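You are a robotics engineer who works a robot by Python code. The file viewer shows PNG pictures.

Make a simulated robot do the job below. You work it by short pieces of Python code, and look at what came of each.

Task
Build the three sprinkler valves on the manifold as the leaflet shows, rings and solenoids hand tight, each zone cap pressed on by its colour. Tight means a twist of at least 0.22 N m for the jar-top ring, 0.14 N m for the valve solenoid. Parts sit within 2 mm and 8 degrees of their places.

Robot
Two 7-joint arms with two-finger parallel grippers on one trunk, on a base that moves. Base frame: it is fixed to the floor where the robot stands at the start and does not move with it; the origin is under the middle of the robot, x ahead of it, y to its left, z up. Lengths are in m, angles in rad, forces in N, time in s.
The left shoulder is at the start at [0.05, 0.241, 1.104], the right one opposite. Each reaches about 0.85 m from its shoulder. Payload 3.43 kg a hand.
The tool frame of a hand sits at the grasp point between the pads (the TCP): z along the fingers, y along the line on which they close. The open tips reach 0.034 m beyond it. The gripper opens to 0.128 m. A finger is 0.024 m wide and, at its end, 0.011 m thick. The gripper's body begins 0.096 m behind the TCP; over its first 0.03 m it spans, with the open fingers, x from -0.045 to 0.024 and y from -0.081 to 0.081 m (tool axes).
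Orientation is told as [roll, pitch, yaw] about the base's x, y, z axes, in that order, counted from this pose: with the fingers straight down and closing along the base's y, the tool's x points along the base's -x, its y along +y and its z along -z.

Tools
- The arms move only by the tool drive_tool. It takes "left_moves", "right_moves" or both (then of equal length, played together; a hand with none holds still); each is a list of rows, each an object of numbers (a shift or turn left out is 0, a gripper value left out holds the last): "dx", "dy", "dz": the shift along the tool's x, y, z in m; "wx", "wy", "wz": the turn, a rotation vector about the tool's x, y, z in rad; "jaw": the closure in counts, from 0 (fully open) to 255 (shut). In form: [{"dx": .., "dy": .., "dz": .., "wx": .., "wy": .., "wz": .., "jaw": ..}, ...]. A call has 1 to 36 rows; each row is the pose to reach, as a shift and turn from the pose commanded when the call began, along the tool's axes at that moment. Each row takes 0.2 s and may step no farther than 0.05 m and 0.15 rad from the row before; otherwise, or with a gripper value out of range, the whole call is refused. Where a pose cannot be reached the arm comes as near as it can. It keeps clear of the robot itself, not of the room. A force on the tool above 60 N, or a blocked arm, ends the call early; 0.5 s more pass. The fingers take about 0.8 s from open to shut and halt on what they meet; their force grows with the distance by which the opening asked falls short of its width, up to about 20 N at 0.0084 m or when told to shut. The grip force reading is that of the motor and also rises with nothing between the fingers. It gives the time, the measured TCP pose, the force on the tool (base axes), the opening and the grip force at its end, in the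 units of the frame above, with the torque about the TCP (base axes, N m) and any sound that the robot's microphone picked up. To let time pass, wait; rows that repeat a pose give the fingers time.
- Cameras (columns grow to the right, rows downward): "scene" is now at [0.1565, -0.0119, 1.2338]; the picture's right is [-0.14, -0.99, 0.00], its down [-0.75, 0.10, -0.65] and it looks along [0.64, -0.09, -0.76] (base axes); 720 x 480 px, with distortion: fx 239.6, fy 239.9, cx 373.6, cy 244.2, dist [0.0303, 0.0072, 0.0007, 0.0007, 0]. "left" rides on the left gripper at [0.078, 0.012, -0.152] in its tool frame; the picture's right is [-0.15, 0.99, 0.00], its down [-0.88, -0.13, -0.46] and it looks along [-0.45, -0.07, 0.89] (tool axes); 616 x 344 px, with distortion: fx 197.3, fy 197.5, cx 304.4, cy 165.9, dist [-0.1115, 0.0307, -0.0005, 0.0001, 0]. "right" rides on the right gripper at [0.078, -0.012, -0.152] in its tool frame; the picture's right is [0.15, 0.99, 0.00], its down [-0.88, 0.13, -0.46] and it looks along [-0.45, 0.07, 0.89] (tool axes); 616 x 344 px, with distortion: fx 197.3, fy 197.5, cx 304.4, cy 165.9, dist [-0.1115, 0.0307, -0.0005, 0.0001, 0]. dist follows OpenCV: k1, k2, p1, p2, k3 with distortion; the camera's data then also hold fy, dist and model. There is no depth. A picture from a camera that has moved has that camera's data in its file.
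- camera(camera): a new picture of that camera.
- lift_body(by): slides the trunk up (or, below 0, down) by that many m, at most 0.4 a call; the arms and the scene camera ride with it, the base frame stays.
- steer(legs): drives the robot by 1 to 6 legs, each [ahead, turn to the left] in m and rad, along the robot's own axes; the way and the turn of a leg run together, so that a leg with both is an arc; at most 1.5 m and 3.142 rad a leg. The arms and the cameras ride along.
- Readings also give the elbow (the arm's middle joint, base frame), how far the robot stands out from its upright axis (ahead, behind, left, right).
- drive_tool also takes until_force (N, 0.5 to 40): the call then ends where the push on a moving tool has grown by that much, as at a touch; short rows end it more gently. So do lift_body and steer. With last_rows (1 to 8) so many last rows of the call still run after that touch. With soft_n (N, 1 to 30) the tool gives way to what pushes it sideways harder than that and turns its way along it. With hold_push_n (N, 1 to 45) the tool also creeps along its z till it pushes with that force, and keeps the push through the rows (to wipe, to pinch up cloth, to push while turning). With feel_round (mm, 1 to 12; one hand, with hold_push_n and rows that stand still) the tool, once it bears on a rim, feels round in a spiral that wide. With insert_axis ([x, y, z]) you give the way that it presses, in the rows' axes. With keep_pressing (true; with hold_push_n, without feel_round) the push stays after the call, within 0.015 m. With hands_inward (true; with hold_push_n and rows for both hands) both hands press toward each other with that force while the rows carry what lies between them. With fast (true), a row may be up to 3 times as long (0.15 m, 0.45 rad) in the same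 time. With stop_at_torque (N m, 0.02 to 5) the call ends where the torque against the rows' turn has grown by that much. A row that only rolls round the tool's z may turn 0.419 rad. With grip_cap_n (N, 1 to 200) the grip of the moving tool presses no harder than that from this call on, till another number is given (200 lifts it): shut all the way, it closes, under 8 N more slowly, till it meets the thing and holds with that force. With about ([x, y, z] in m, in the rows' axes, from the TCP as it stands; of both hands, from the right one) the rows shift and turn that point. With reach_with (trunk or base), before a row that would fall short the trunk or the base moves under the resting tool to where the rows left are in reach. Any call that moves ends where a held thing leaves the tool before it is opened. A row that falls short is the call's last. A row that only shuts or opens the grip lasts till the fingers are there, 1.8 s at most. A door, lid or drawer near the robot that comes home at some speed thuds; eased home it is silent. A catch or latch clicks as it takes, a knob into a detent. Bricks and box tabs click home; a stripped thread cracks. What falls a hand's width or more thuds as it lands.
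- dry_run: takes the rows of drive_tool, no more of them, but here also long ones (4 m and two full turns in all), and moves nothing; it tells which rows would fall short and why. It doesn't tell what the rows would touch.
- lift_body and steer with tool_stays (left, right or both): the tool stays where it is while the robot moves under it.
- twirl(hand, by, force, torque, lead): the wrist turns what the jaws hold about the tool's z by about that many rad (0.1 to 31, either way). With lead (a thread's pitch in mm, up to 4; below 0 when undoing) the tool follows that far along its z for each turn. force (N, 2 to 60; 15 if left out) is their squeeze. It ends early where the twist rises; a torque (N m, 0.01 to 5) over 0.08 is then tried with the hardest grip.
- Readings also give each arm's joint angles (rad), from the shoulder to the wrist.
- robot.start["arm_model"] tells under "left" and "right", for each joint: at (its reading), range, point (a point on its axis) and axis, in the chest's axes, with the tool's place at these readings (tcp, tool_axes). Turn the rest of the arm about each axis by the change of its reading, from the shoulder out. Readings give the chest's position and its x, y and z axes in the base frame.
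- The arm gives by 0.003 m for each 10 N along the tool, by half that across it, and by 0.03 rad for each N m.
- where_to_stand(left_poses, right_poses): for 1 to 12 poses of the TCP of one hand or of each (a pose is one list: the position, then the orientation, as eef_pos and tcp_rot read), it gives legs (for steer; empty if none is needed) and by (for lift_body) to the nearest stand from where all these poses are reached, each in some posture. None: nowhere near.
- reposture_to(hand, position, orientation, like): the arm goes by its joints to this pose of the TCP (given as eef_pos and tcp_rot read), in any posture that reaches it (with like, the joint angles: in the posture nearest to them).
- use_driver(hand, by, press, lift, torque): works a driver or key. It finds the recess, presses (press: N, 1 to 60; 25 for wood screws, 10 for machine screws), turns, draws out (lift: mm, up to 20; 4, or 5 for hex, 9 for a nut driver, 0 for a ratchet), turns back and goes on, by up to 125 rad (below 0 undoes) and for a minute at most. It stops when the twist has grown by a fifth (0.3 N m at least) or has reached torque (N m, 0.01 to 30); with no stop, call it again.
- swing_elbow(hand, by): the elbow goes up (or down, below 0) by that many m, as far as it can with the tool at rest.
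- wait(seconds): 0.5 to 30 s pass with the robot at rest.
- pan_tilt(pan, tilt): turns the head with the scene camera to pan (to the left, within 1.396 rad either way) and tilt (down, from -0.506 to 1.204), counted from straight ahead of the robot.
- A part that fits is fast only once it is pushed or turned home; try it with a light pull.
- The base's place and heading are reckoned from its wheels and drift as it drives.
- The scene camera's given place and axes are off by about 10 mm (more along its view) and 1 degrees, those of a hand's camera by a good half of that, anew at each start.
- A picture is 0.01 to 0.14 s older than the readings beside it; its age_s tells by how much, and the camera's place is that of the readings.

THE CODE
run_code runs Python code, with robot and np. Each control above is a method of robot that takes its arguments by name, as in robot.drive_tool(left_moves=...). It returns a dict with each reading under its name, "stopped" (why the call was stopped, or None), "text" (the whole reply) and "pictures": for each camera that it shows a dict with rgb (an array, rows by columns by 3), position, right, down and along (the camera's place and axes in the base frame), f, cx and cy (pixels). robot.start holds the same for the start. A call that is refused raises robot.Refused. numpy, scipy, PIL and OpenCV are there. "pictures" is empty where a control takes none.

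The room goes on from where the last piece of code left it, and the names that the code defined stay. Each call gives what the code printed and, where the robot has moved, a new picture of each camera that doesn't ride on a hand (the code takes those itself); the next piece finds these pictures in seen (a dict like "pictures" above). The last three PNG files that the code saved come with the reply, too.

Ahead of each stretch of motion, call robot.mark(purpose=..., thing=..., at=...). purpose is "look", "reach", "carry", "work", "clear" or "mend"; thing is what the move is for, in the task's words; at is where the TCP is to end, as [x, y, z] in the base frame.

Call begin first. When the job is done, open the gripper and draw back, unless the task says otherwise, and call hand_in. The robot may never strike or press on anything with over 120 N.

Request:
begin()

```text
The code runs in /workdir/runs/start0.
t: 0.0
left_eef_pos: [0.3684, 0.0544, 0.9961]
left_tcp_rot: [0.001, 0.0, 0.0]
left_force: [0.5, 0.6, -0.7]
left_torque: [0.0, -0.01, 0.02]
left_finger_gap: 0.1284
left_grasp_force: 0.1
left_joint angles: [1.724, 0.401, -1.321, 1.888, -1.333, 1.817, -1.606]
left_elbow: [0.3387, 0.3434, 1.1532]
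right_eef_pos: [0.371, -0.2366, 0.9713]
right_tcp_rot: [-0.001, -0.001, 0.0]
right_force: [-0.6, -0.3, -0.5]
right_torque: [-0.01, -0.01, 0.0]
right_finger_gap: 0.1282
right_grasp_force: 0.1
right_joint angles: [1.384, 0.92, -0.977, 2.1, -1.438, 2.011, -1.965]
right_elbow: [0.2504, -0.4817, 1.0803]
trunk travel left (down, up): [-0.275, 0.126]
robot x, y, heading: [0.0015, -0.003, 0.005]
stands out: [0.417, 0.28, 0.405, 0.548]
chest position: [-0.0009, 0.0007, 1.1048]
chest axes: [[1.0, 0.0, 0.0], [0.0, 1.0, 0.0], [0.0, 0.0, 1.0]]
head pan, tilt: [-0.138, 0.864]
at 0 s; pictures: scene
```

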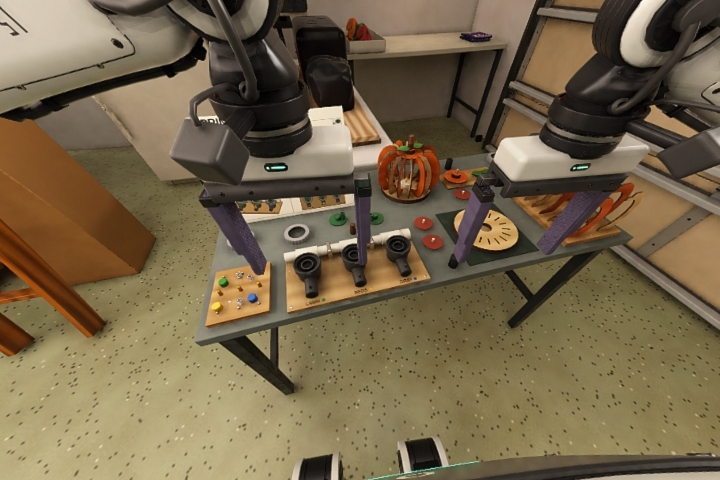

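```python
from PIL import Image
import cv2, json
print(robot.start.keys())
def save(p,name,scale=2,crop=None):
    im=Image.fromarray(p['rgb'].astype(np.uint8))
    if crop: im=im.crop(crop)
    im=im.resize((int(im.width*scale),int(im.height*scale)),Image.LANCZOS); im.save(name)
P={}
for c in ['scene','left','right']:
    r=robot.camera(camera=c); P[c]=r['pictures'][c]
    print(c,{k:v for k,v in P[c].items() if k!='rgb'})
save(P['scene'],'s.png',4,(180,130,540,350)); save(P['left'],'l.png',2.5); save(P['right'],'r.png',2.5)
print(robot.start['arm_model'])
```

```text
dict_keys(['stopped', 'text', 't', 'left_eef_pos', 'left_tcp_rot', 'left_force', 'left_torque', 'left_finger_gap', 'left_grasp_force', 'left_joint angles', 'left_elbow', 'right_eef_pos', 'right_tcp_rot', 'right_force', 'right_torque', 'right_finger_gap', 'right_grasp_force', 'right_joint angles', 'right_elbow', 'trunk travel left (down, up)', 'robot x, y, heading', 'stands out', 'chest position', 'chest axes', 'head pan, tilt', 'pictures', 'arm_model'])
scene {'position': array([ 0.1565, -0.0119,  1.2338]), 'right': array([-0.1367, -0.9906,  0.    ]), 'down': array([-0.7528,  0.1039, -0.65  ]), 'along': array([ 0.6439, -0.0889, -0.76  ]), 'f': 239.6, 'cx': 373.6, 'cy': 244.2, 'fy': 239.9, 'dist': array([0.0303, 0.0072, 0.0007, 0.0007, 0.    ]), 'model': 'radial', 'age_s': 0.044}
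left {'position': array([0.2894, 0.0642, 1.1464]), 'right': array([ 1.453e-01,  9.894e-01, -4.000e-04]), 'down': array([ 0.8806, -0.1291,  0.456 ]), 'along': array([ 0.4511, -0.0665, -0.89  ]), 'f': 197.3, 'cx': 304.4, 'cy': 165.9, 'fy': 197.5, 'dist': array([-1.115e-01,  3.070e-02, -5.000e-04,  1.000e-04,  0.000e+00]), 'model': 'radial', 'age_s': 0.021}
right {'position': array([ 0.2957, -0.2479,  1.1247]), 'right': array([-1.471e-01,  9.891e-01, -2.000e-04]), 'down': array([0.8801, 0.1309, 0.4563]), 'along': array([ 0.4514,  0.067 , -0.8898]), 'f': 197.3, 'cx': 304.4, 'cy': 165.9, 'fy': 197.5, 'dist': array([-1.115e-01,  3.070e-02, -5.000e-04,  1.000e-04,  0.000e+00]), 'model': 'radial', 'age_s': 0.026}
{'left': {'at': [1.72369, 0.4009, -1.32052, 1.88897, -1.33343, 1.81654, -1.60605], 'range': [[-1.15192, 2.96706], [-0.40143, 2.56563], [-2.56563, 2.56563], [0.03491, 2.51327], [-2.86234, 2.86234], [-2.00713, 2.00713], [-3.00197, 3.00197]], 'point': [[0.05, 0.1767, 0.0], [0.05, 0.2411, 0.0], [0.1346, 0.2774, 0.013], [0.3388, 0.3443, 0.0495], [0.3615, 0.2531, 0.0775], [0.3685, 0.0553, 0.1271], [0.3685, 0.0553, 0.0721]], 'axis': [[0.0, -1.0, 0.0], [-0.1524, 0.0, 0.9883], [-0.9099, -0.3903, -0.1403], [0.2432, -0.2281, -0.9428], [-0.0344, 0.9693, -0.2434], [0.9994, 0.0354, -0.0001], [0.0001, 0.0001, 1.0]], 'slides': [False, False, False, False, False, False, False], 'tcp': [0.3685, 0.0553, -0.1089], 'tool_axes': [[-1.0, -0.0001, 0.0001], [-0.0001, 1.0, -0.0001], [-0.0001, -0.0001, -1.0]]}, 'right': {'at': [1.38474, 0.92049, -0.97773, 2.10033, -1.43867, 2.00992, -1.96576], 'range': [[-1.15192, 2.96706], [-0.40143, 2.56563], [-2.56563, 2.56563], [0.03491, 2.51327], [-2.86234, 2.86234], [-2.00713, 2.00713], [-3.00197, 3.00197]], 'point': [[0.05, -0.1768, 0.0], [0.05, -0.2412, 0.0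], [0.1053, -0.3152, -0.0104], [0.2495, -0.4778, -0.0262], [0.3008, -0.4063, 0.017], [0.3719, -0.2359, 0.1038], [0.3719, -0.2359, 0.0488]], 'axis': [[0.0, -1.0, 0.0], [-0.1849, 0.0, -0.9828], [0.595, -0.7959, -0.1119], [-0.2838, -0.3384, 0.8972], [0.3484, 0.8353, 0.4252], [-0.9229, 0.385, 0.0], [0.0001, 0.0, -1.0]], 'slides': [False, False, False, False, False, False, False], 'tcp': [0.3719, -0.2359, -0.1322], 'tool_axes': [[-1.0, 0.0001, -0.0001], [0.0001, 1.0, 0.0], [0.0001, 0.0, -1.0]]}}
at 0 s; pictures: s.png, l.png, r.png
```

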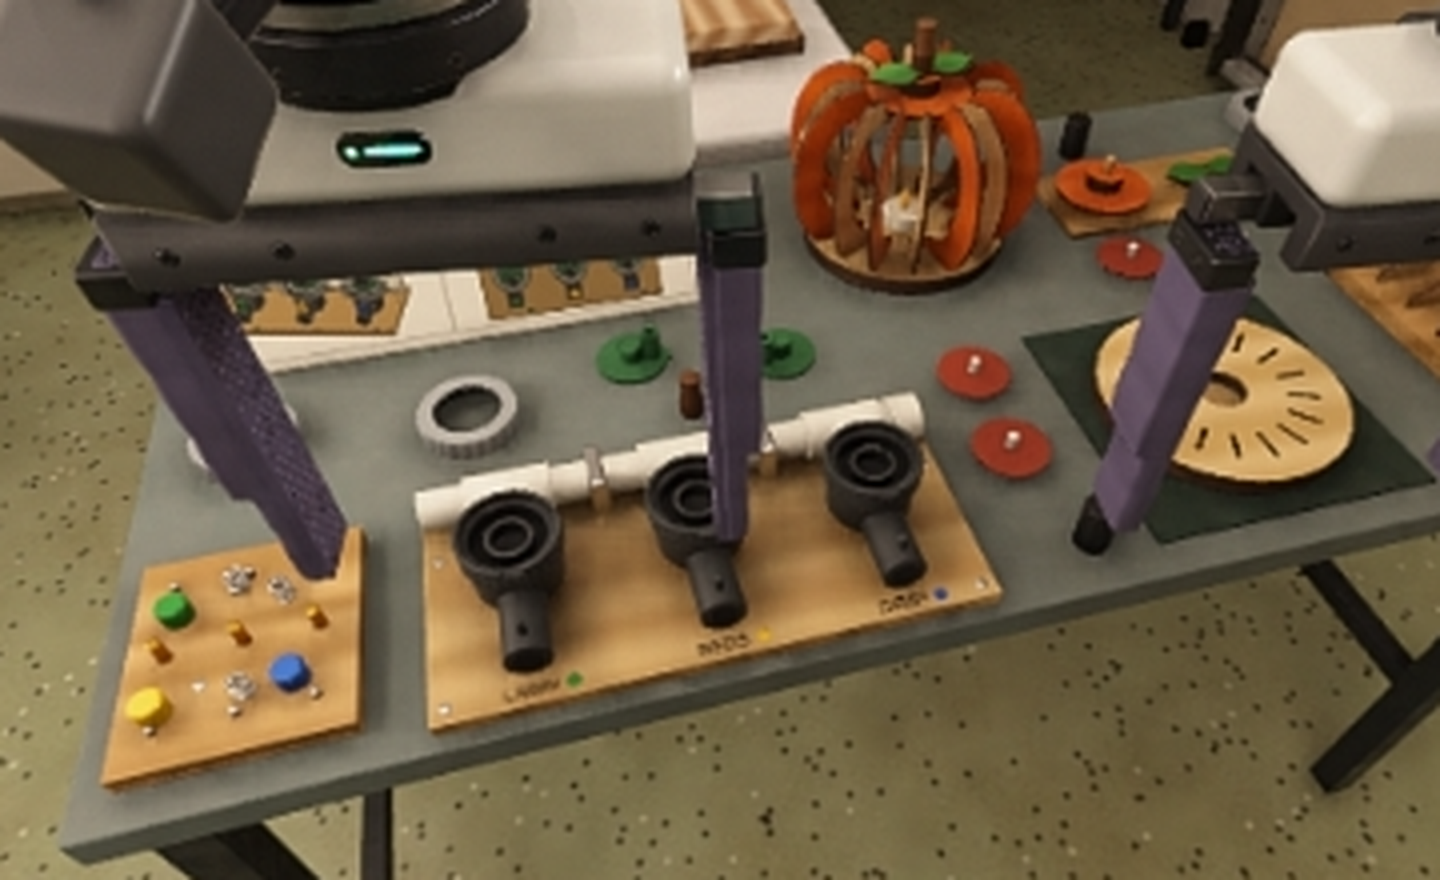

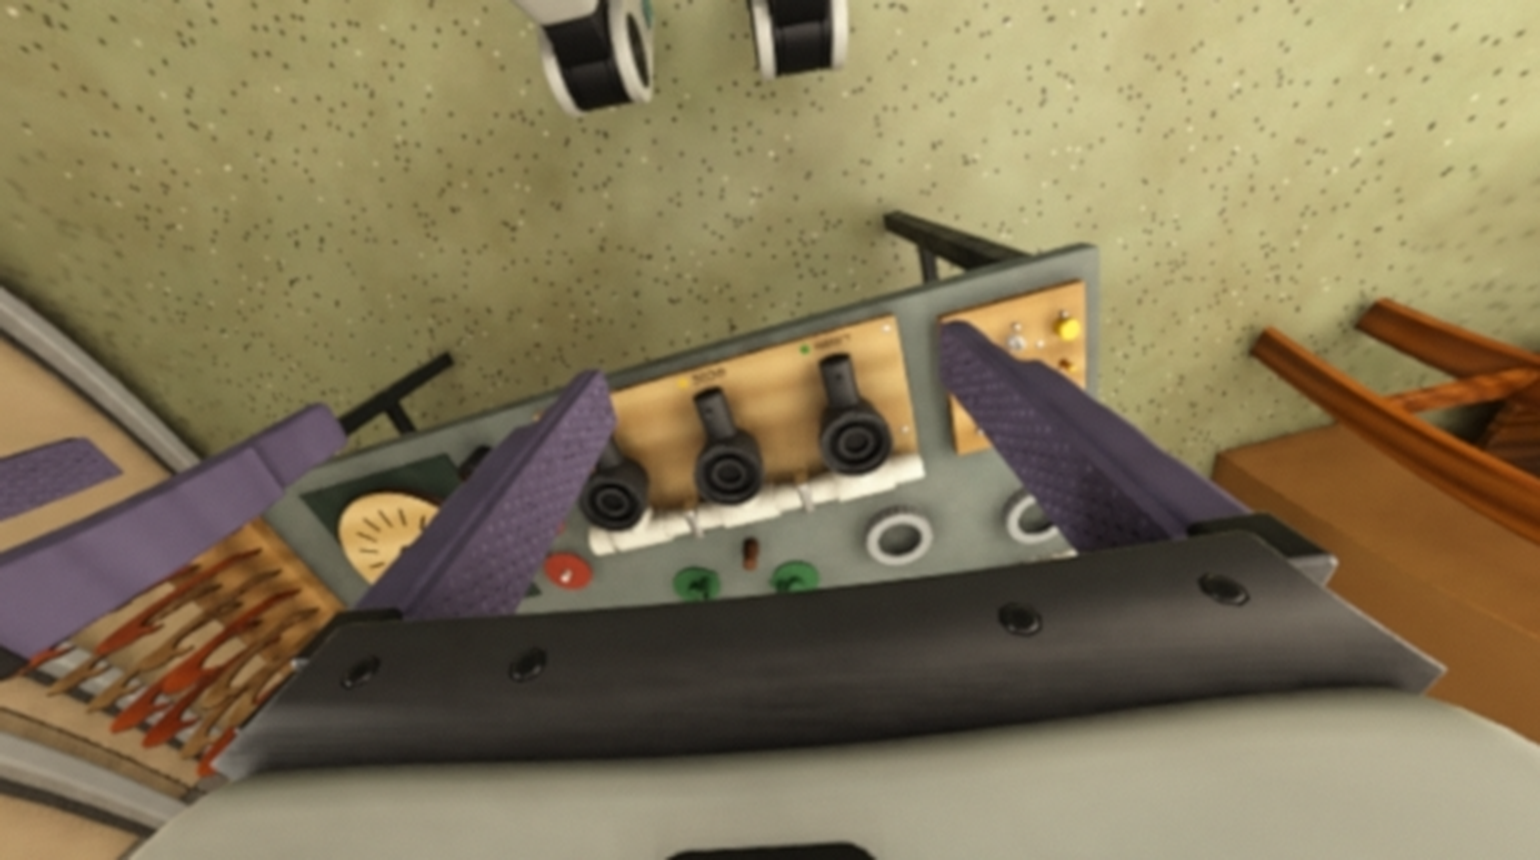

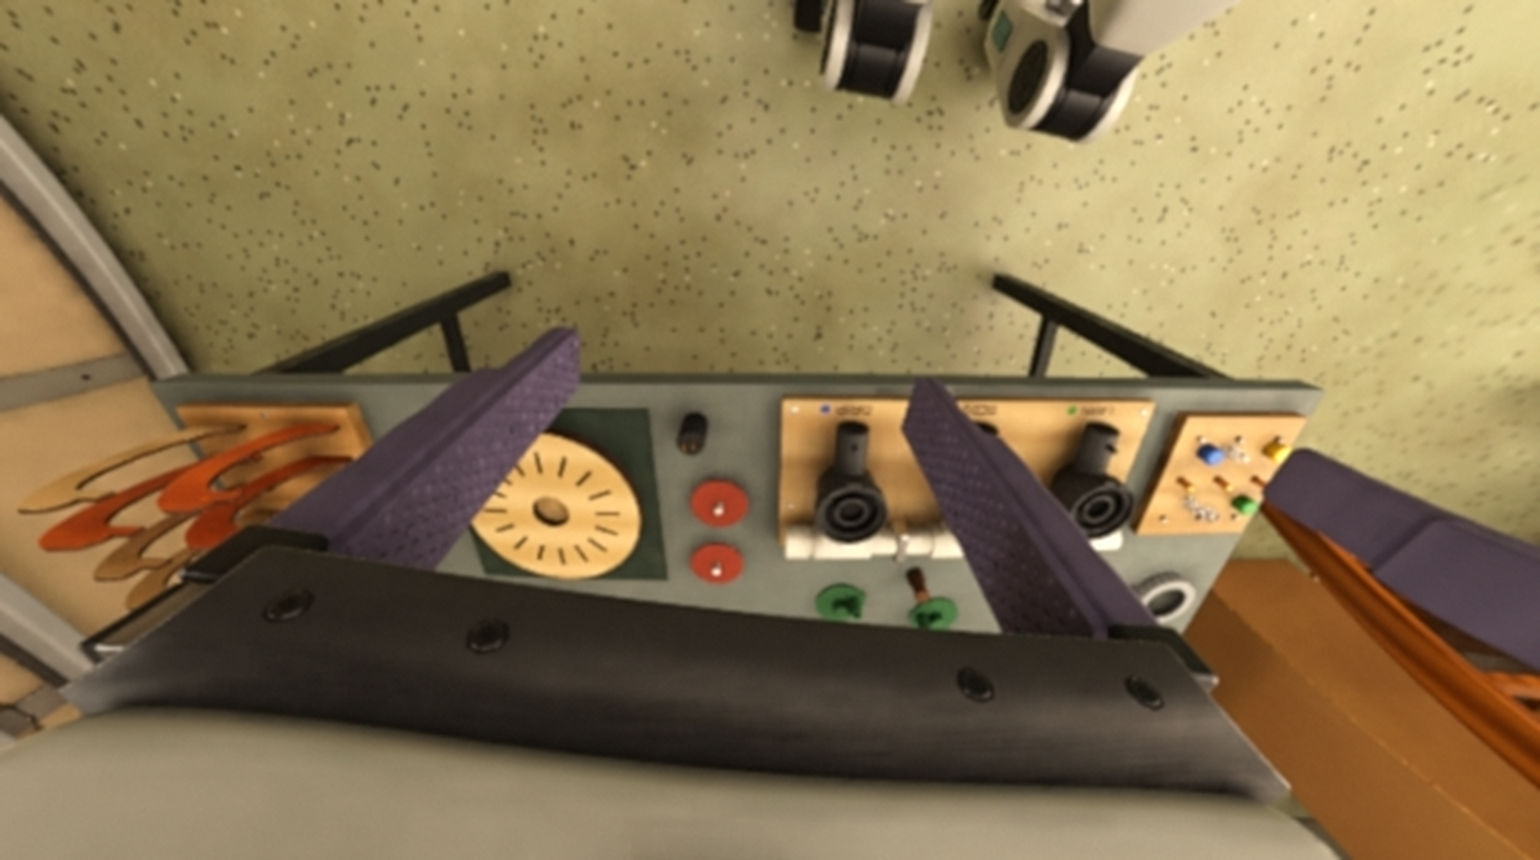

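```python
from scipy.spatial.transform import Rotation as Rot
from scipy.optimize import least_squares
def K(p): return np.array([[p['f'],0,p['cx']],[0,p['fy'],p['cy']],[0,0,1.]])
def Rc(p):
    M=np.array([p['right'],p['down'],p['along']],float).T
    U,_,V=np.linalg.svd(M); return U@V
def ray(p,u,v):
    x=cv2.undistortPointsIter(np.array([[[u,v]]],float),K(p),np.array(p['dist'],float),None,None,(3,100,1e-9))[0,0]
    d=Rc(p)@np.array([x[0],x[1],1]); return np.array(p['position'],float),d/np.linalg.norm(d)
def onz(p,u,v,z):
    o,d=ray(p,u,v); return o+d*(z-o[2])/d[2]
def proj(p,X):
    X=np.atleast_2d(np.array(X,float)); Y=(X-p['position'])@Rc(p)
    return cv2.projectPoints(Y,np.zeros(3),np.zeros(3),K(p),np.array(p['dist'],float))[0][:,0]
def tri(obs):
    A=np.zeros((3,3));b=np.zeros(3)
    for p,u,v in obs:
        o,d=ray(p,u,v); M=np.eye(3)-np.outer(d,d); A+=M;b+=M@o
    X=np.linalg.solve(A,b)
    return X.round(4),[ (proj(p,X)[0]-[u,v]).round(1) for p,u,v in obs]
S,L,R=P['scene'],P['left'],P['right']
s4=lambda x,y:(S,180+x/4-.5,130+y/4-.5)
l4=lambda x,y:(L,x/2.5-.5,y/2.5-.5)
r4=lambda x,y:(R,x/2.5-.5,y/2.5-.5)
print('green dot',tri([s4(574,679),l4(805,349),r4(1072,410)]))
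print('valve1',tri([s4(509,537),l4(855,441),r4(1100,509)]))
print('valve3',tri([s4(875,462),l4(613,498),r4(851,510)]))
print('screw',tri([s4(444,709),l4(887,327),r4(1144,412)]))
print('yellow',tri([s4(148,705),l4(1068,328),r4(1278,449)]))
print('red2',tri([s4(974,372),l4(568,571),r4(717,563)]))
save(S,'s.png',6,(190,90,400,250))
```

```text
green dot (array([0.4481, 0.0767, 0.7124]), [array([-2.6, -1.3]), array([-1.8,  1. ]), array([-0.4, -2.4])])
valve1 (array([0.5205, 0.1084, 0.7665]), [array([-3.2, -2. ]), array([-2.5,  1. ]), array([-0.6, -3.1])])
valve3 (array([ 0.5573, -0.1272,  0.7571]), [array([-2.1, -2.3]), array([-1.2,  0.9]), array([-0.5, -3.7])])
screw (array([0.4374, 0.1518, 0.7154]), [array([-3.1, -1.1]), array([-2.3,  1.5]), array([-0.2, -2.4])])
yellow (array([0.4529, 0.3106, 0.7316]), [array([-4. , -0.1]), array([-3.6,  1. ]), array([ 0.2, -0.8])])
red2 (array([ 0.691 , -0.2411,  0.7029]), [array([-1.3, -3.7]), array([-0.6, -0.6]), array([ 0. , -3.7])])
at 0 s; pictures: s.png
```

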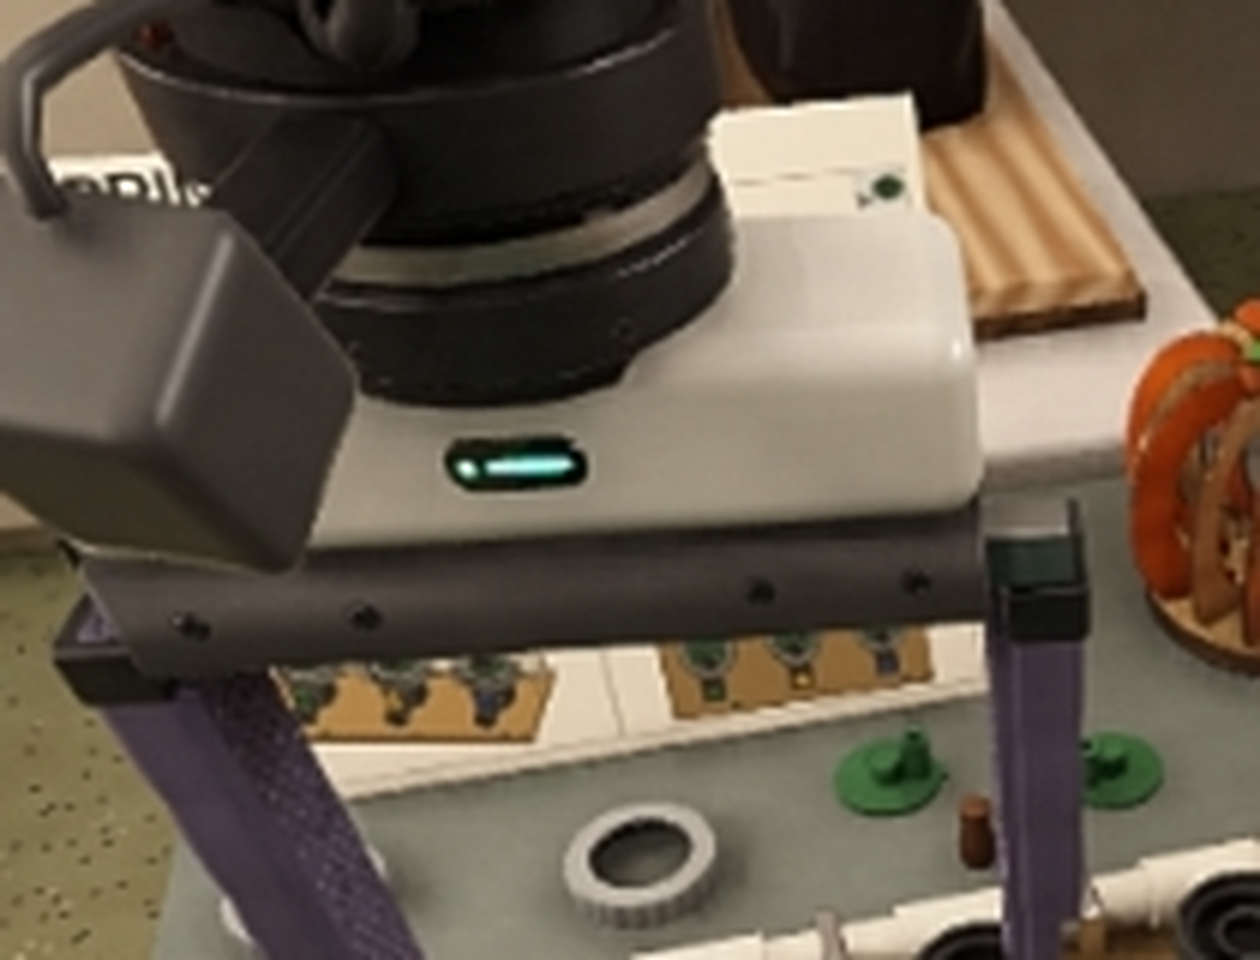

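```python
for uv in [(248.3,223.3),(353.3,205)]: print(onz(S,*uv,0.70))
for uv in [(341.7,105.8),(199,116)]:
    for z in (0.85,0.9,0.95,1.0): print(uv,onz(S,*uv,z).round(3))
for n,xy in dict(ring1=(467,415),ring2=(240,430),bon1=(632,358),bon2=(780,354),red1=(1012,450),red2=(974,372),red3=(1130,260),sol1=(1090,545),sol2=(1073,150),brown=(690,410),pump=(905,250),c1=(63,850),c2=(1440,490)).items():
    print(n,onz(*s4(*xy),0.70).round(3))
save(S,'s.png',2)
```

```text
[0.74824241 0.30383533 0.7       ]
[ 0.79203699 -0.02981963  0.7       ]
(341.7, 105.8) [ 1.235 -0.029  0.85 ]
(341.7, 105.8) [ 1.094 -0.027  0.9  ]
(341.7, 105.8) [ 0.954 -0.025  0.95 ]
(341.7, 105.8) [ 0.813 -0.022  1.   ]
(199, 116) [1.19  0.499 0.85 ]
(199, 116) [1.055 0.433 0.9  ]
(199, 116) [0.92  0.366 0.95 ]
(199, 116) [0.786 0.3   1.   ]
ring1 [0.684 0.153 0.7  ]
ring2 [0.692 0.318 0.7  ]
bon1 [0.73  0.026 0.7  ]
bon2 [ 0.719 -0.092  0.7  ]
red1 [ 0.594 -0.248  0.7  ]
red2 [ 0.677 -0.242  0.7  ]
red3 [ 0.795 -0.416  0.7  ]
sol1 [ 0.504 -0.274  0.7  ]
sol2 [ 0.971 -0.424  0.7  ]
brown [ 0.667 -0.015  0.7  ]
pump [ 0.837 -0.222  0.7  ]
c1 [0.389 0.341 0.7  ]
c2 [ 0.517 -0.532  0.7  ]
at 0 s; pictures: s.png
```

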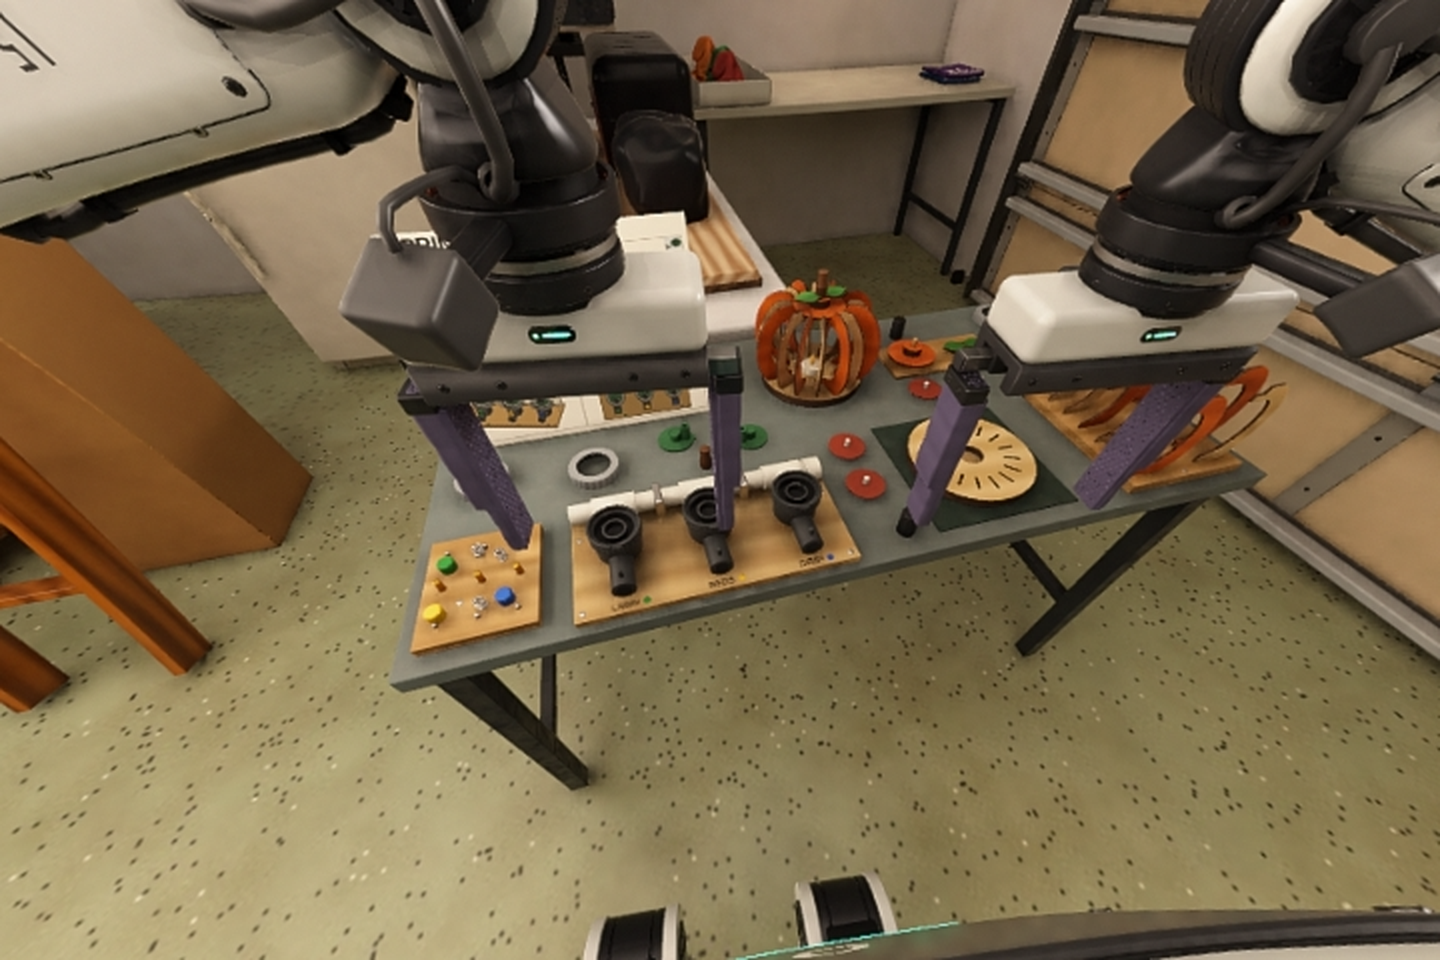

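```python
from scipy.spatial.transform import Slerp
R0=np.diag([-1.,1,-1])
def RM(rpy): return Rot.from_euler('xyz',rpy).as_matrix()@R0
def RPY(M): return Rot.from_matrix(M@R0).as_euler('xyz')
ST=dict(robot.start)
def upd(r,show=True):
    for k,v in r.items():
        if k not in('pictures',): ST[k]=v
    return r
def pose(h): return np.array(ST[h+'_eef_pos'],float),RM(ST[h+'_tcp_rot'])
def rep(r,h=None):
    print('t',r.get('t'),'stopped:',r.get('stopped'))
    for hh in ([h] if h else ['left','right']):
        print(' ',hh,r[hh+'_eef_pos'],r[hh+'_tcp_rot'],'F',r[hh+'_force'],'T',r[hh+'_torque'],'gap',r[hh+'_finger_gap'],'gf',r[hh+'_grasp_force'],'q',r[hh+'_joint angles'])
    known=('t:','left_','right_','trunk','robot x','stands','chest','head')
    for ln in r['text'].split('\n'):
        if not ln.startswith(known): print('  >',ln)
def mkrow(p0,M0,p,M,jaw=None):
    d=M0.T@(np.array(p)-p0); w=Rot.from_matrix(M0.T@M).as_rotvec()
    row=dict(dx=d[0],dy=d[1],dz=d[2],wx=w[0],wy=w[1],wz=w[2]); row={k:float(round(v,5)) for k,v in row.items()}
    if jaw is not None: row['jaw']=int(round(jaw))
    return row
def J(gap): return int(round(255*(1-gap/0.1284)))
def line(p0,M0,p1,M1,step=0.04,astep=0.13,n=None):
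    w=Rot.from_matrix(M0.T@M1).as_rotvec()
    n=n or max(1,int(np.ceil(max(np.linalg.norm(p1-p0)/step,np.linalg.norm(w)/astep))))
    return [(p0+(p1-p0)*i/n,M0@Rot.from_rotvec(w*i/n).as_matrix()) for i in range(1,n+1)]
p0,M0=pose('left')
for tp,rpy in [((0.45,0.31,0.98),(0,-0.9,-0.3)),((0.45,0.31,0.98),(0,-1.05,-0.35))]:
    rows=[mkrow(p0,M0,p,M) for p,M in line(p0,M0,np.array(tp),RM(rpy))]
    r=robot.dry_run(left_moves=rows); print(r['text'])
```

```text
every row is in reach
every row is in reach
at 0 s; pictures: scene
```

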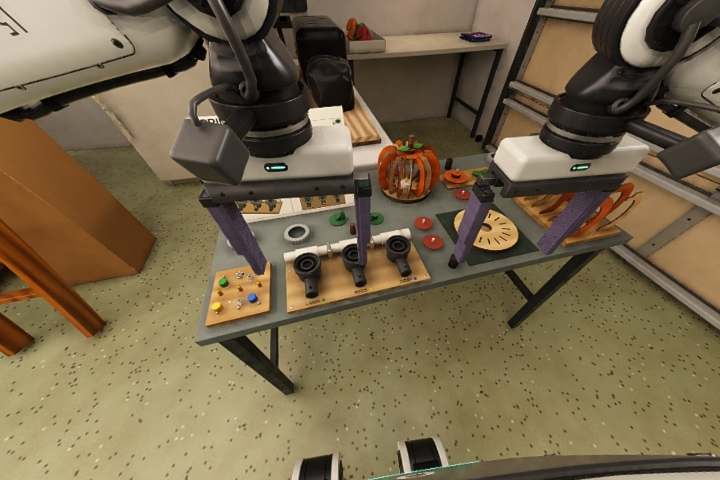

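```python
def go(h,wps,jaw=None,show=True,**kw):
    p0,M0=pose(h)
    rows=[mkrow(p0,M0,w[0],w[1],(w[2] if len(w)>2 else jaw)) for w in wps]
    r=upd(robot.drive_tool(**{h+'_moves':rows},**kw))
    if show: rep(r,h)
    return r
def cam(c):
    return robot.camera(camera=c)['pictures'][c]
robot.mark(purpose='look',thing='the leaflet',at=[0.47,0.32,0.98])
p0,M0=pose('left')
r=go('left',line(p0,M0,np.array([0.47,0.32,0.98]),RM((0,-1.05,-0.38))))
S1=cam('scene');L1=cam('left')
save(S1,'s.png',5,(180,90,460,290)); save(L1,'l.png',2.5)
```

```text
t 2.3 stopped: None
  left [0.4714, 0.3231, 0.9785] [-0.002, -1.05, -0.374] F [-0.4, 0.5, 0.4] T [0.03, 0.01, -0.01] gap 0.1284 gf 0.1 q [1.372, 1.724, -1.407, 2.325, -1.965, 0.522, -2.683]
  > left joints allow a turn about the tool's z of: [0.349, -5.76]
at 2 s; pictures: scene, s.png, l.png
```

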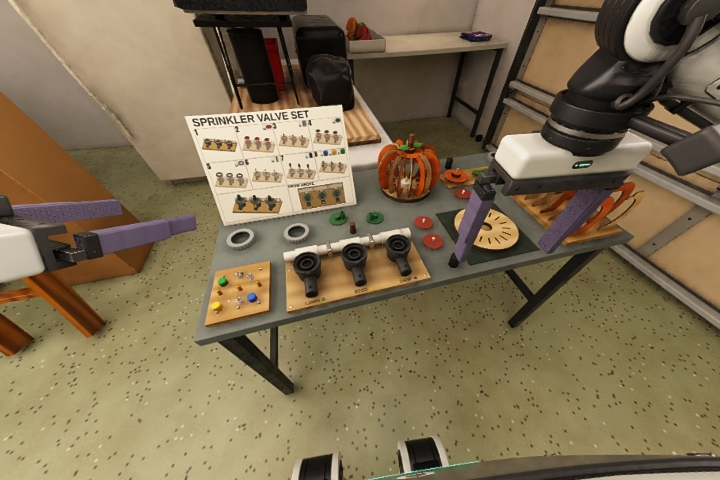

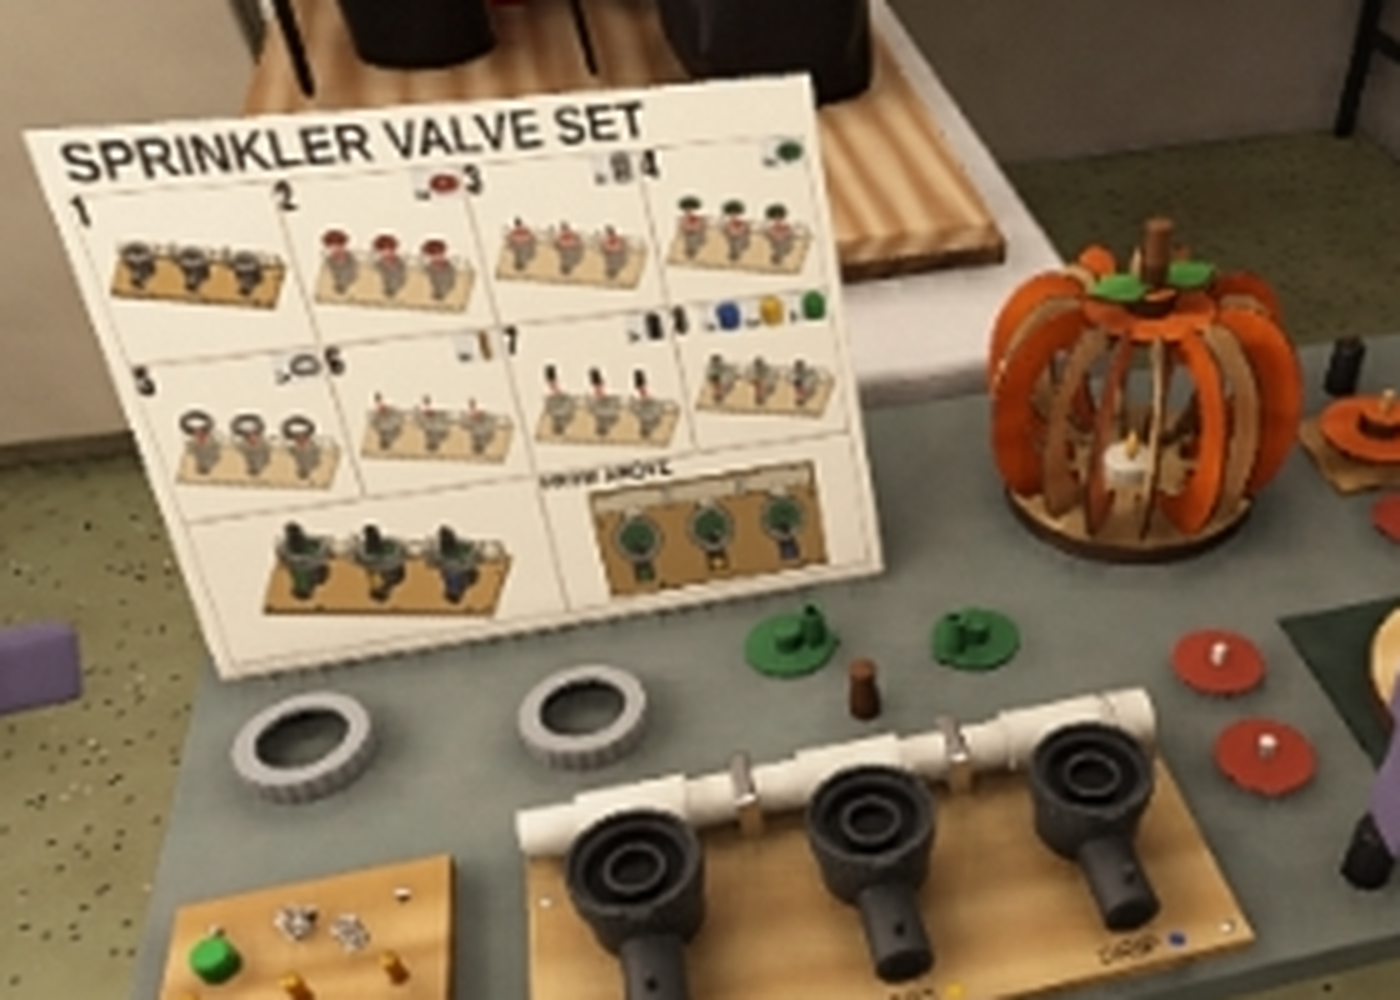

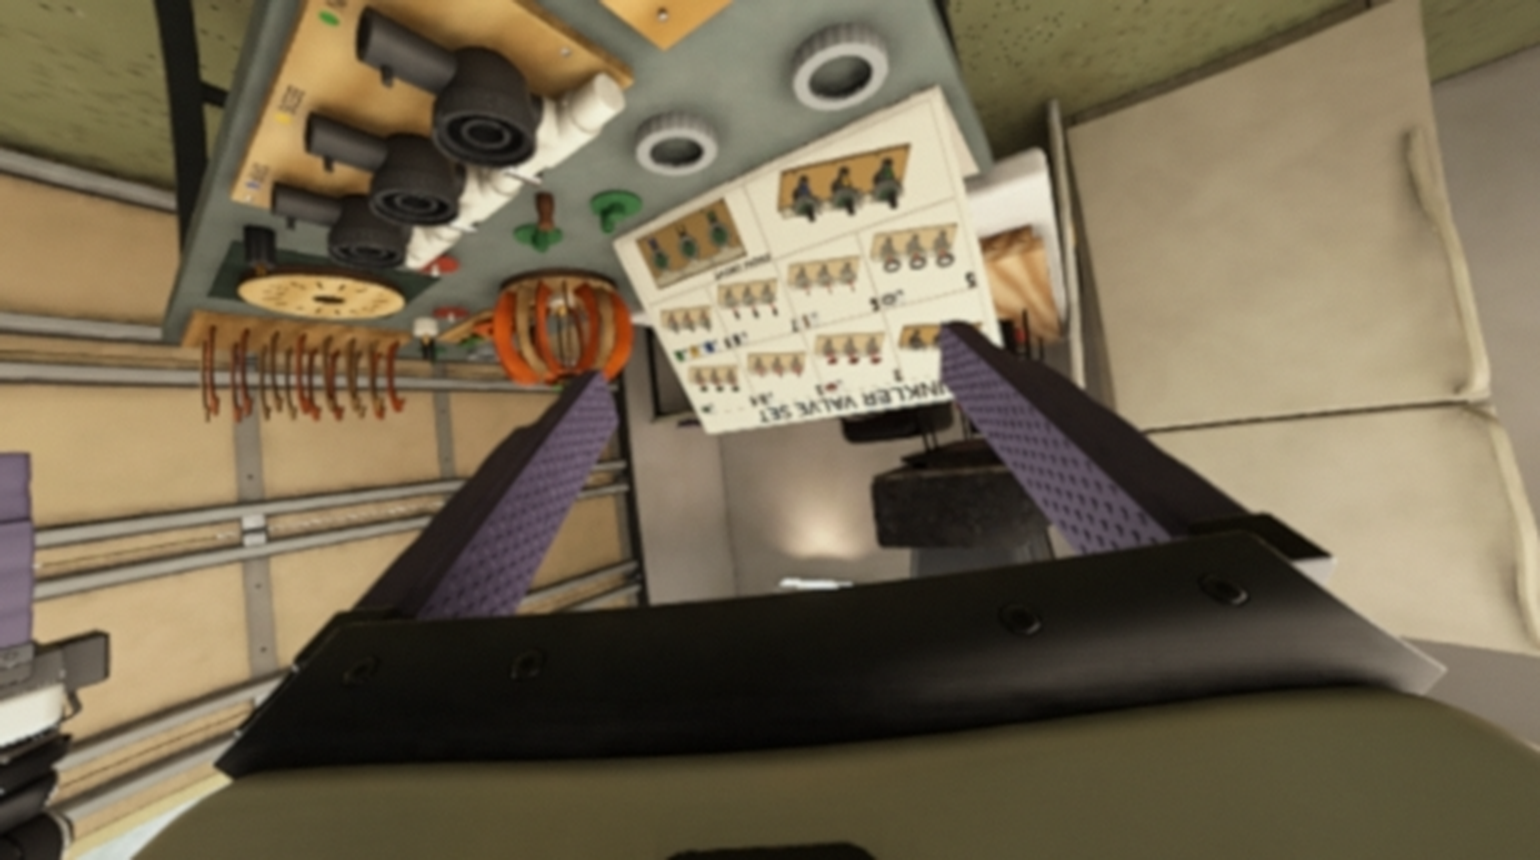

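```python
def cam(c,n=4):
    ps=[robot.camera(camera=c)['pictures'][c] for i in range(n)]
    p=dict(ps[-1]); p['rgb']=np.mean([q['rgb'].astype(float) for q in ps],0); return p
def save(p,name,scale=2,crop=None,gamma=1,rot=False):
    a=255*(np.clip(p['rgb'],0,255)/255.)**gamma
    im=Image.fromarray(a.round().astype(np.uint8))
    if crop: im=im.crop(crop)
    im=im.resize((int(im.width*scale),int(im.height*scale)),Image.BICUBIC)
    if rot: im=im.rotate(180)
    im.save(name)
S1=cam('scene',6);L1=cam('left',6)
save(S1,'s.png',7,(420,130,640,280),0.8); save(L1,'l.png',9,(60,60,220,170),0.8,True); save(S1,'s2.png',12,(220,170,360,230))
```

```text
at 2 s; pictures: s.png, l.png, s2.png
```

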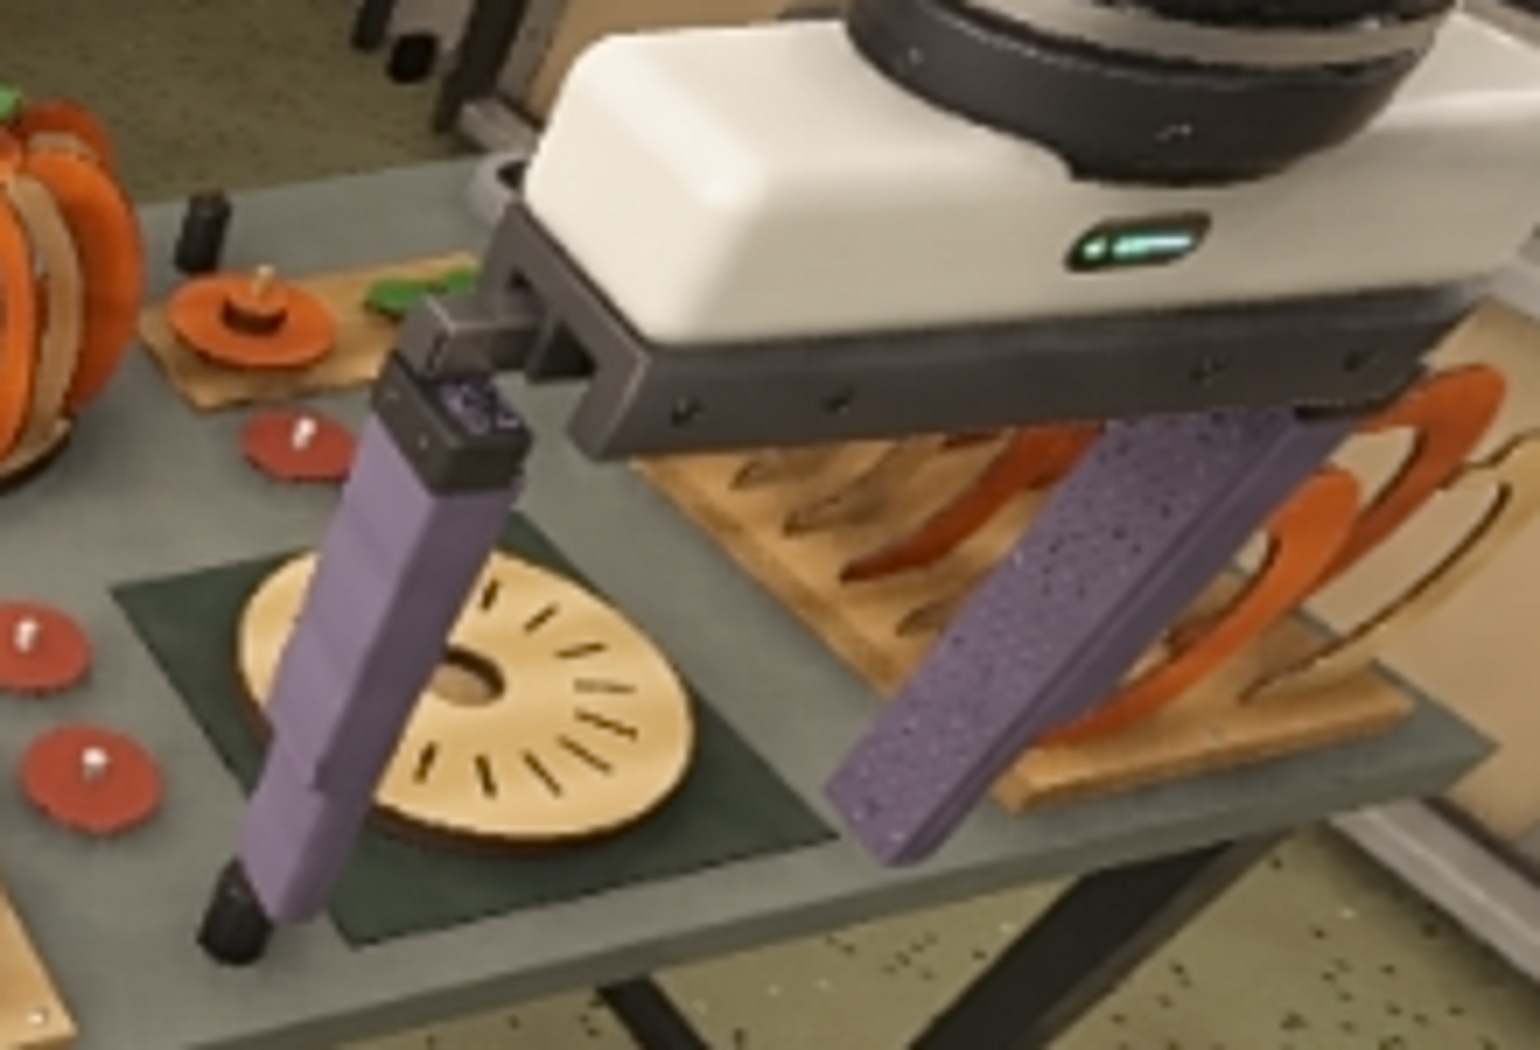

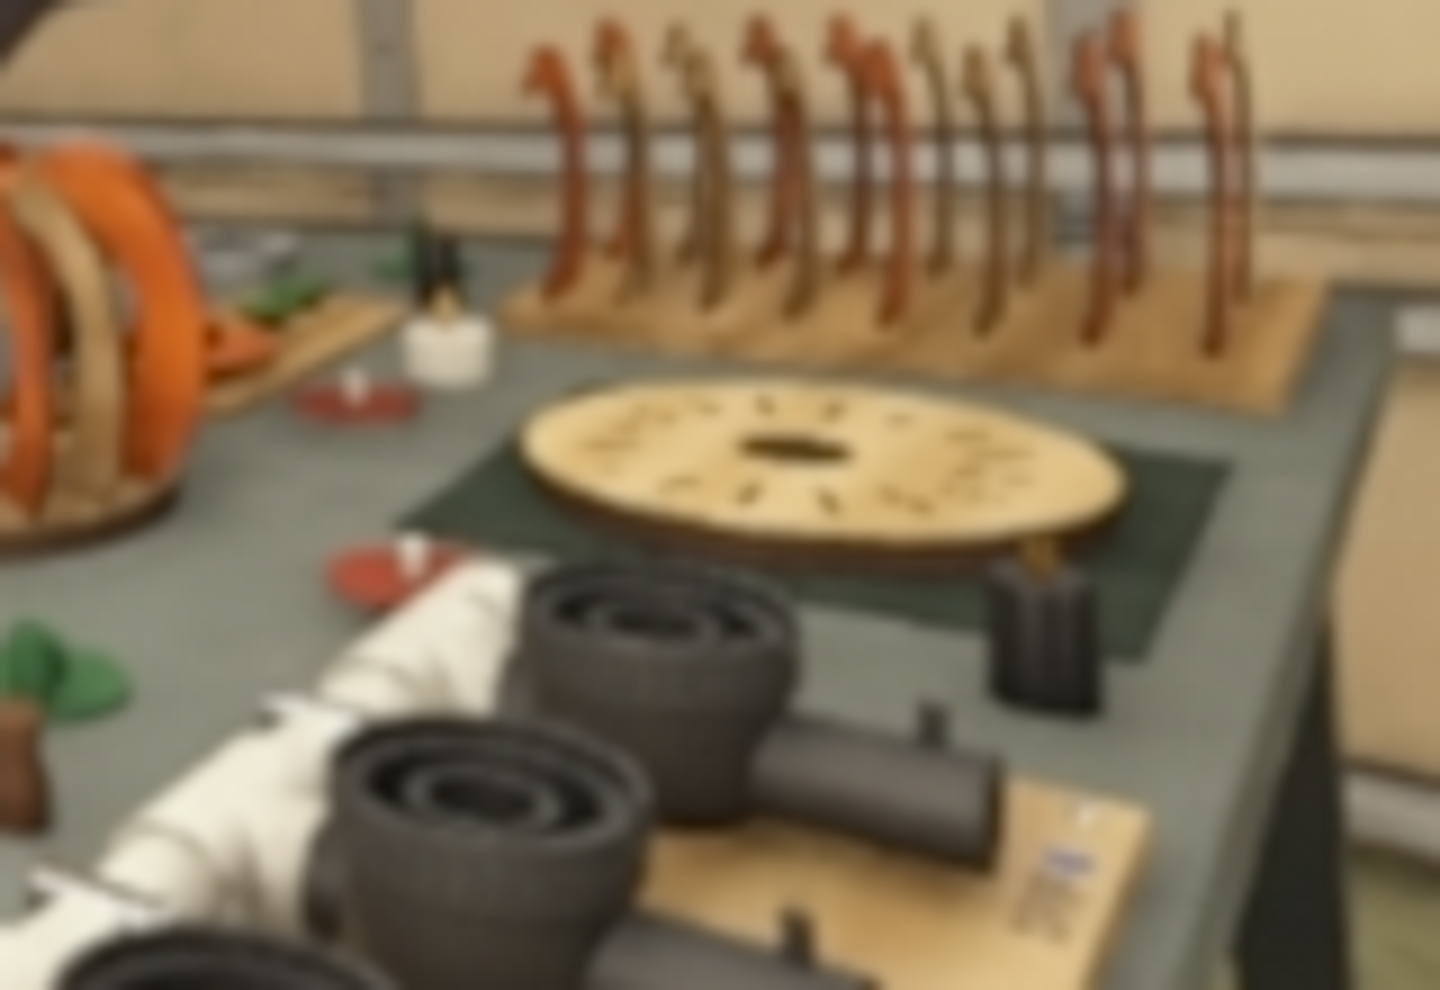

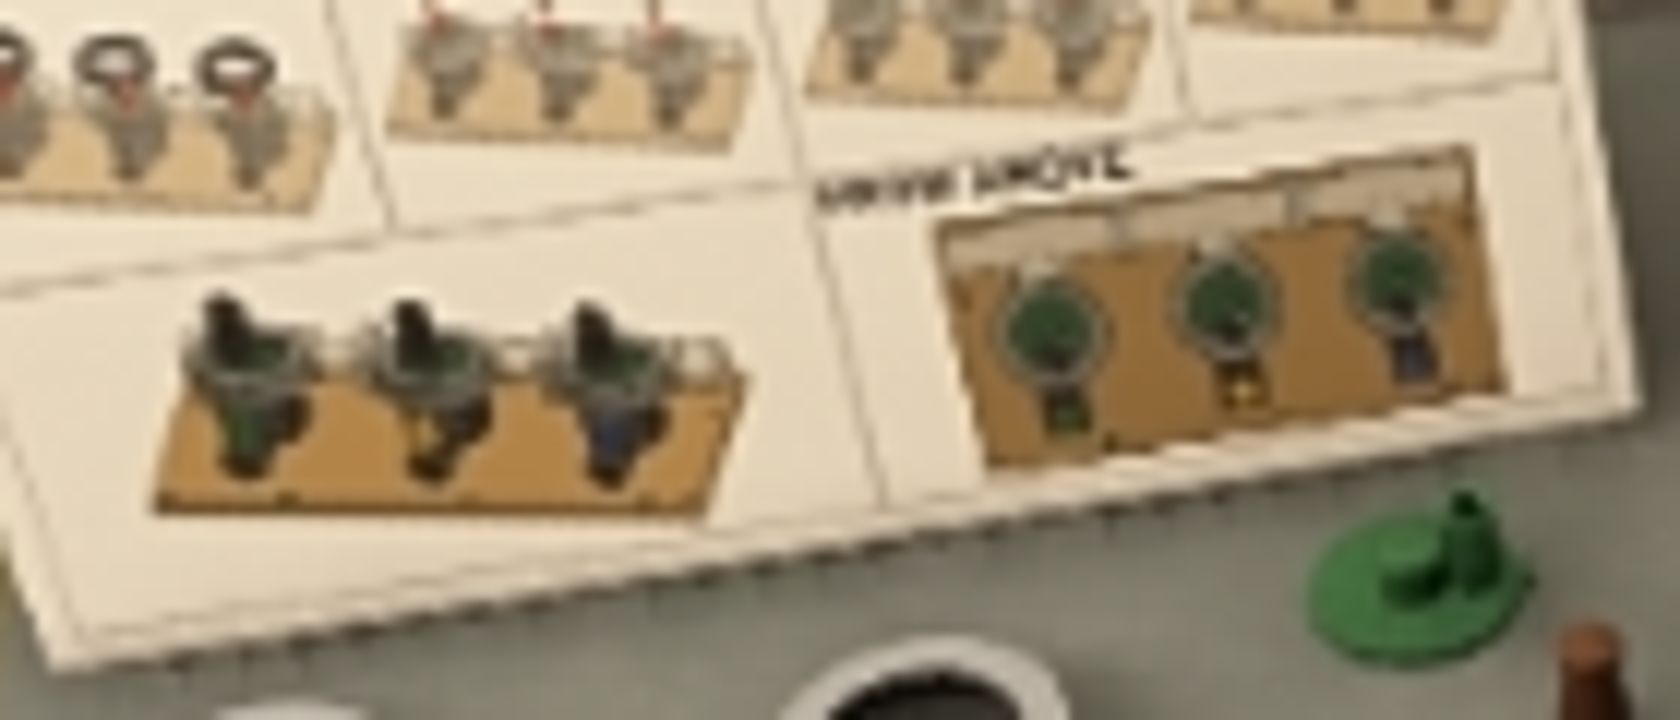

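```python
l9=lambda x,y:(L1,220-x/9-.5,170-y/9-.5)
s7=lambda x,y:(S1,420+x/7-.5,130+y/7-.5)
print('red3',tri([l9(357,402),s7(300,445)]), onz(*l9(357,402),0.705))
print('matc',tri([l9(398,527),s7(110,590)]), onz(*l9(398,527),0.70))
print('matc2',tri([l9(1232,463),s7(838,836)]), onz(*l9(1232,463),0.70))
print('rack c',tri([l9(1330,280),s7(1412,705)]))
for n,xy in dict(ring3=(245,255),bon3=(410,268),sol3=(440,300),candle=(448,375),rackfar=(505,315)).items():
    print(n,[onz(*l9(*xy),z).round(3) for z in (0.70,0.71)])
for n,xy in dict(ring3=(520,185),tabc=(1497,745),far=(300,183),sol2=(197,262)).items():
    print(n,onz(*s7(*xy),0.70).round(3))
print(ST['stands out'])
save(S1,'s.png',2,(0,240,720,480),0.7)
```

```text
red3 (array([ 0.8197, -0.4264,  0.6919]), [array([-1.3, -1.2]), array([-0.5, -1.9])]) [ 0.81020831 -0.4020089   0.705     ]
matc (array([ 0.7267, -0.2977,  0.6889]), [array([-1.1, -1. ]), array([-0.3, -1.4])]) [ 0.71935966 -0.27880265  0.7       ]
matc2 (array([ 0.5385, -0.5479,  0.6887]), [array([-1.6, -0.9]), array([-0.3, -1.5])]) [ 0.53540677 -0.51954154  0.7       ]
rack c (array([ 0.5645, -0.8026,  0.7046]), [array([-1.8, -0.9]), array([-0.5, -1.9])])
ring3 [array([ 1.043, -0.662,  0.7  ]), array([ 1.018, -0.625,  0.71 ])]
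bon3 [array([ 0.938, -0.673,  0.7  ]), array([ 0.917, -0.636,  0.71 ])]
sol3 [array([ 0.885, -0.61 ,  0.7  ]), array([ 0.865, -0.575,  0.71 ])]
candle [array([ 0.809, -0.478,  0.7  ]), array([ 0.791, -0.448,  0.71 ])]
rackfar [array([ 0.841, -0.596,  0.7  ]), array([ 0.823, -0.562,  0.71 ])]
ring3 [ 1.018 -0.638  0.7  ]
tabc [ 0.536 -0.819  0.7  ]
far [ 1.041 -0.511  0.7  ]
sol2 [ 0.968 -0.422  0.7  ]
[0.532, 0.28, 0.613, 0.548]
at 2 s; pictures: s.png
```

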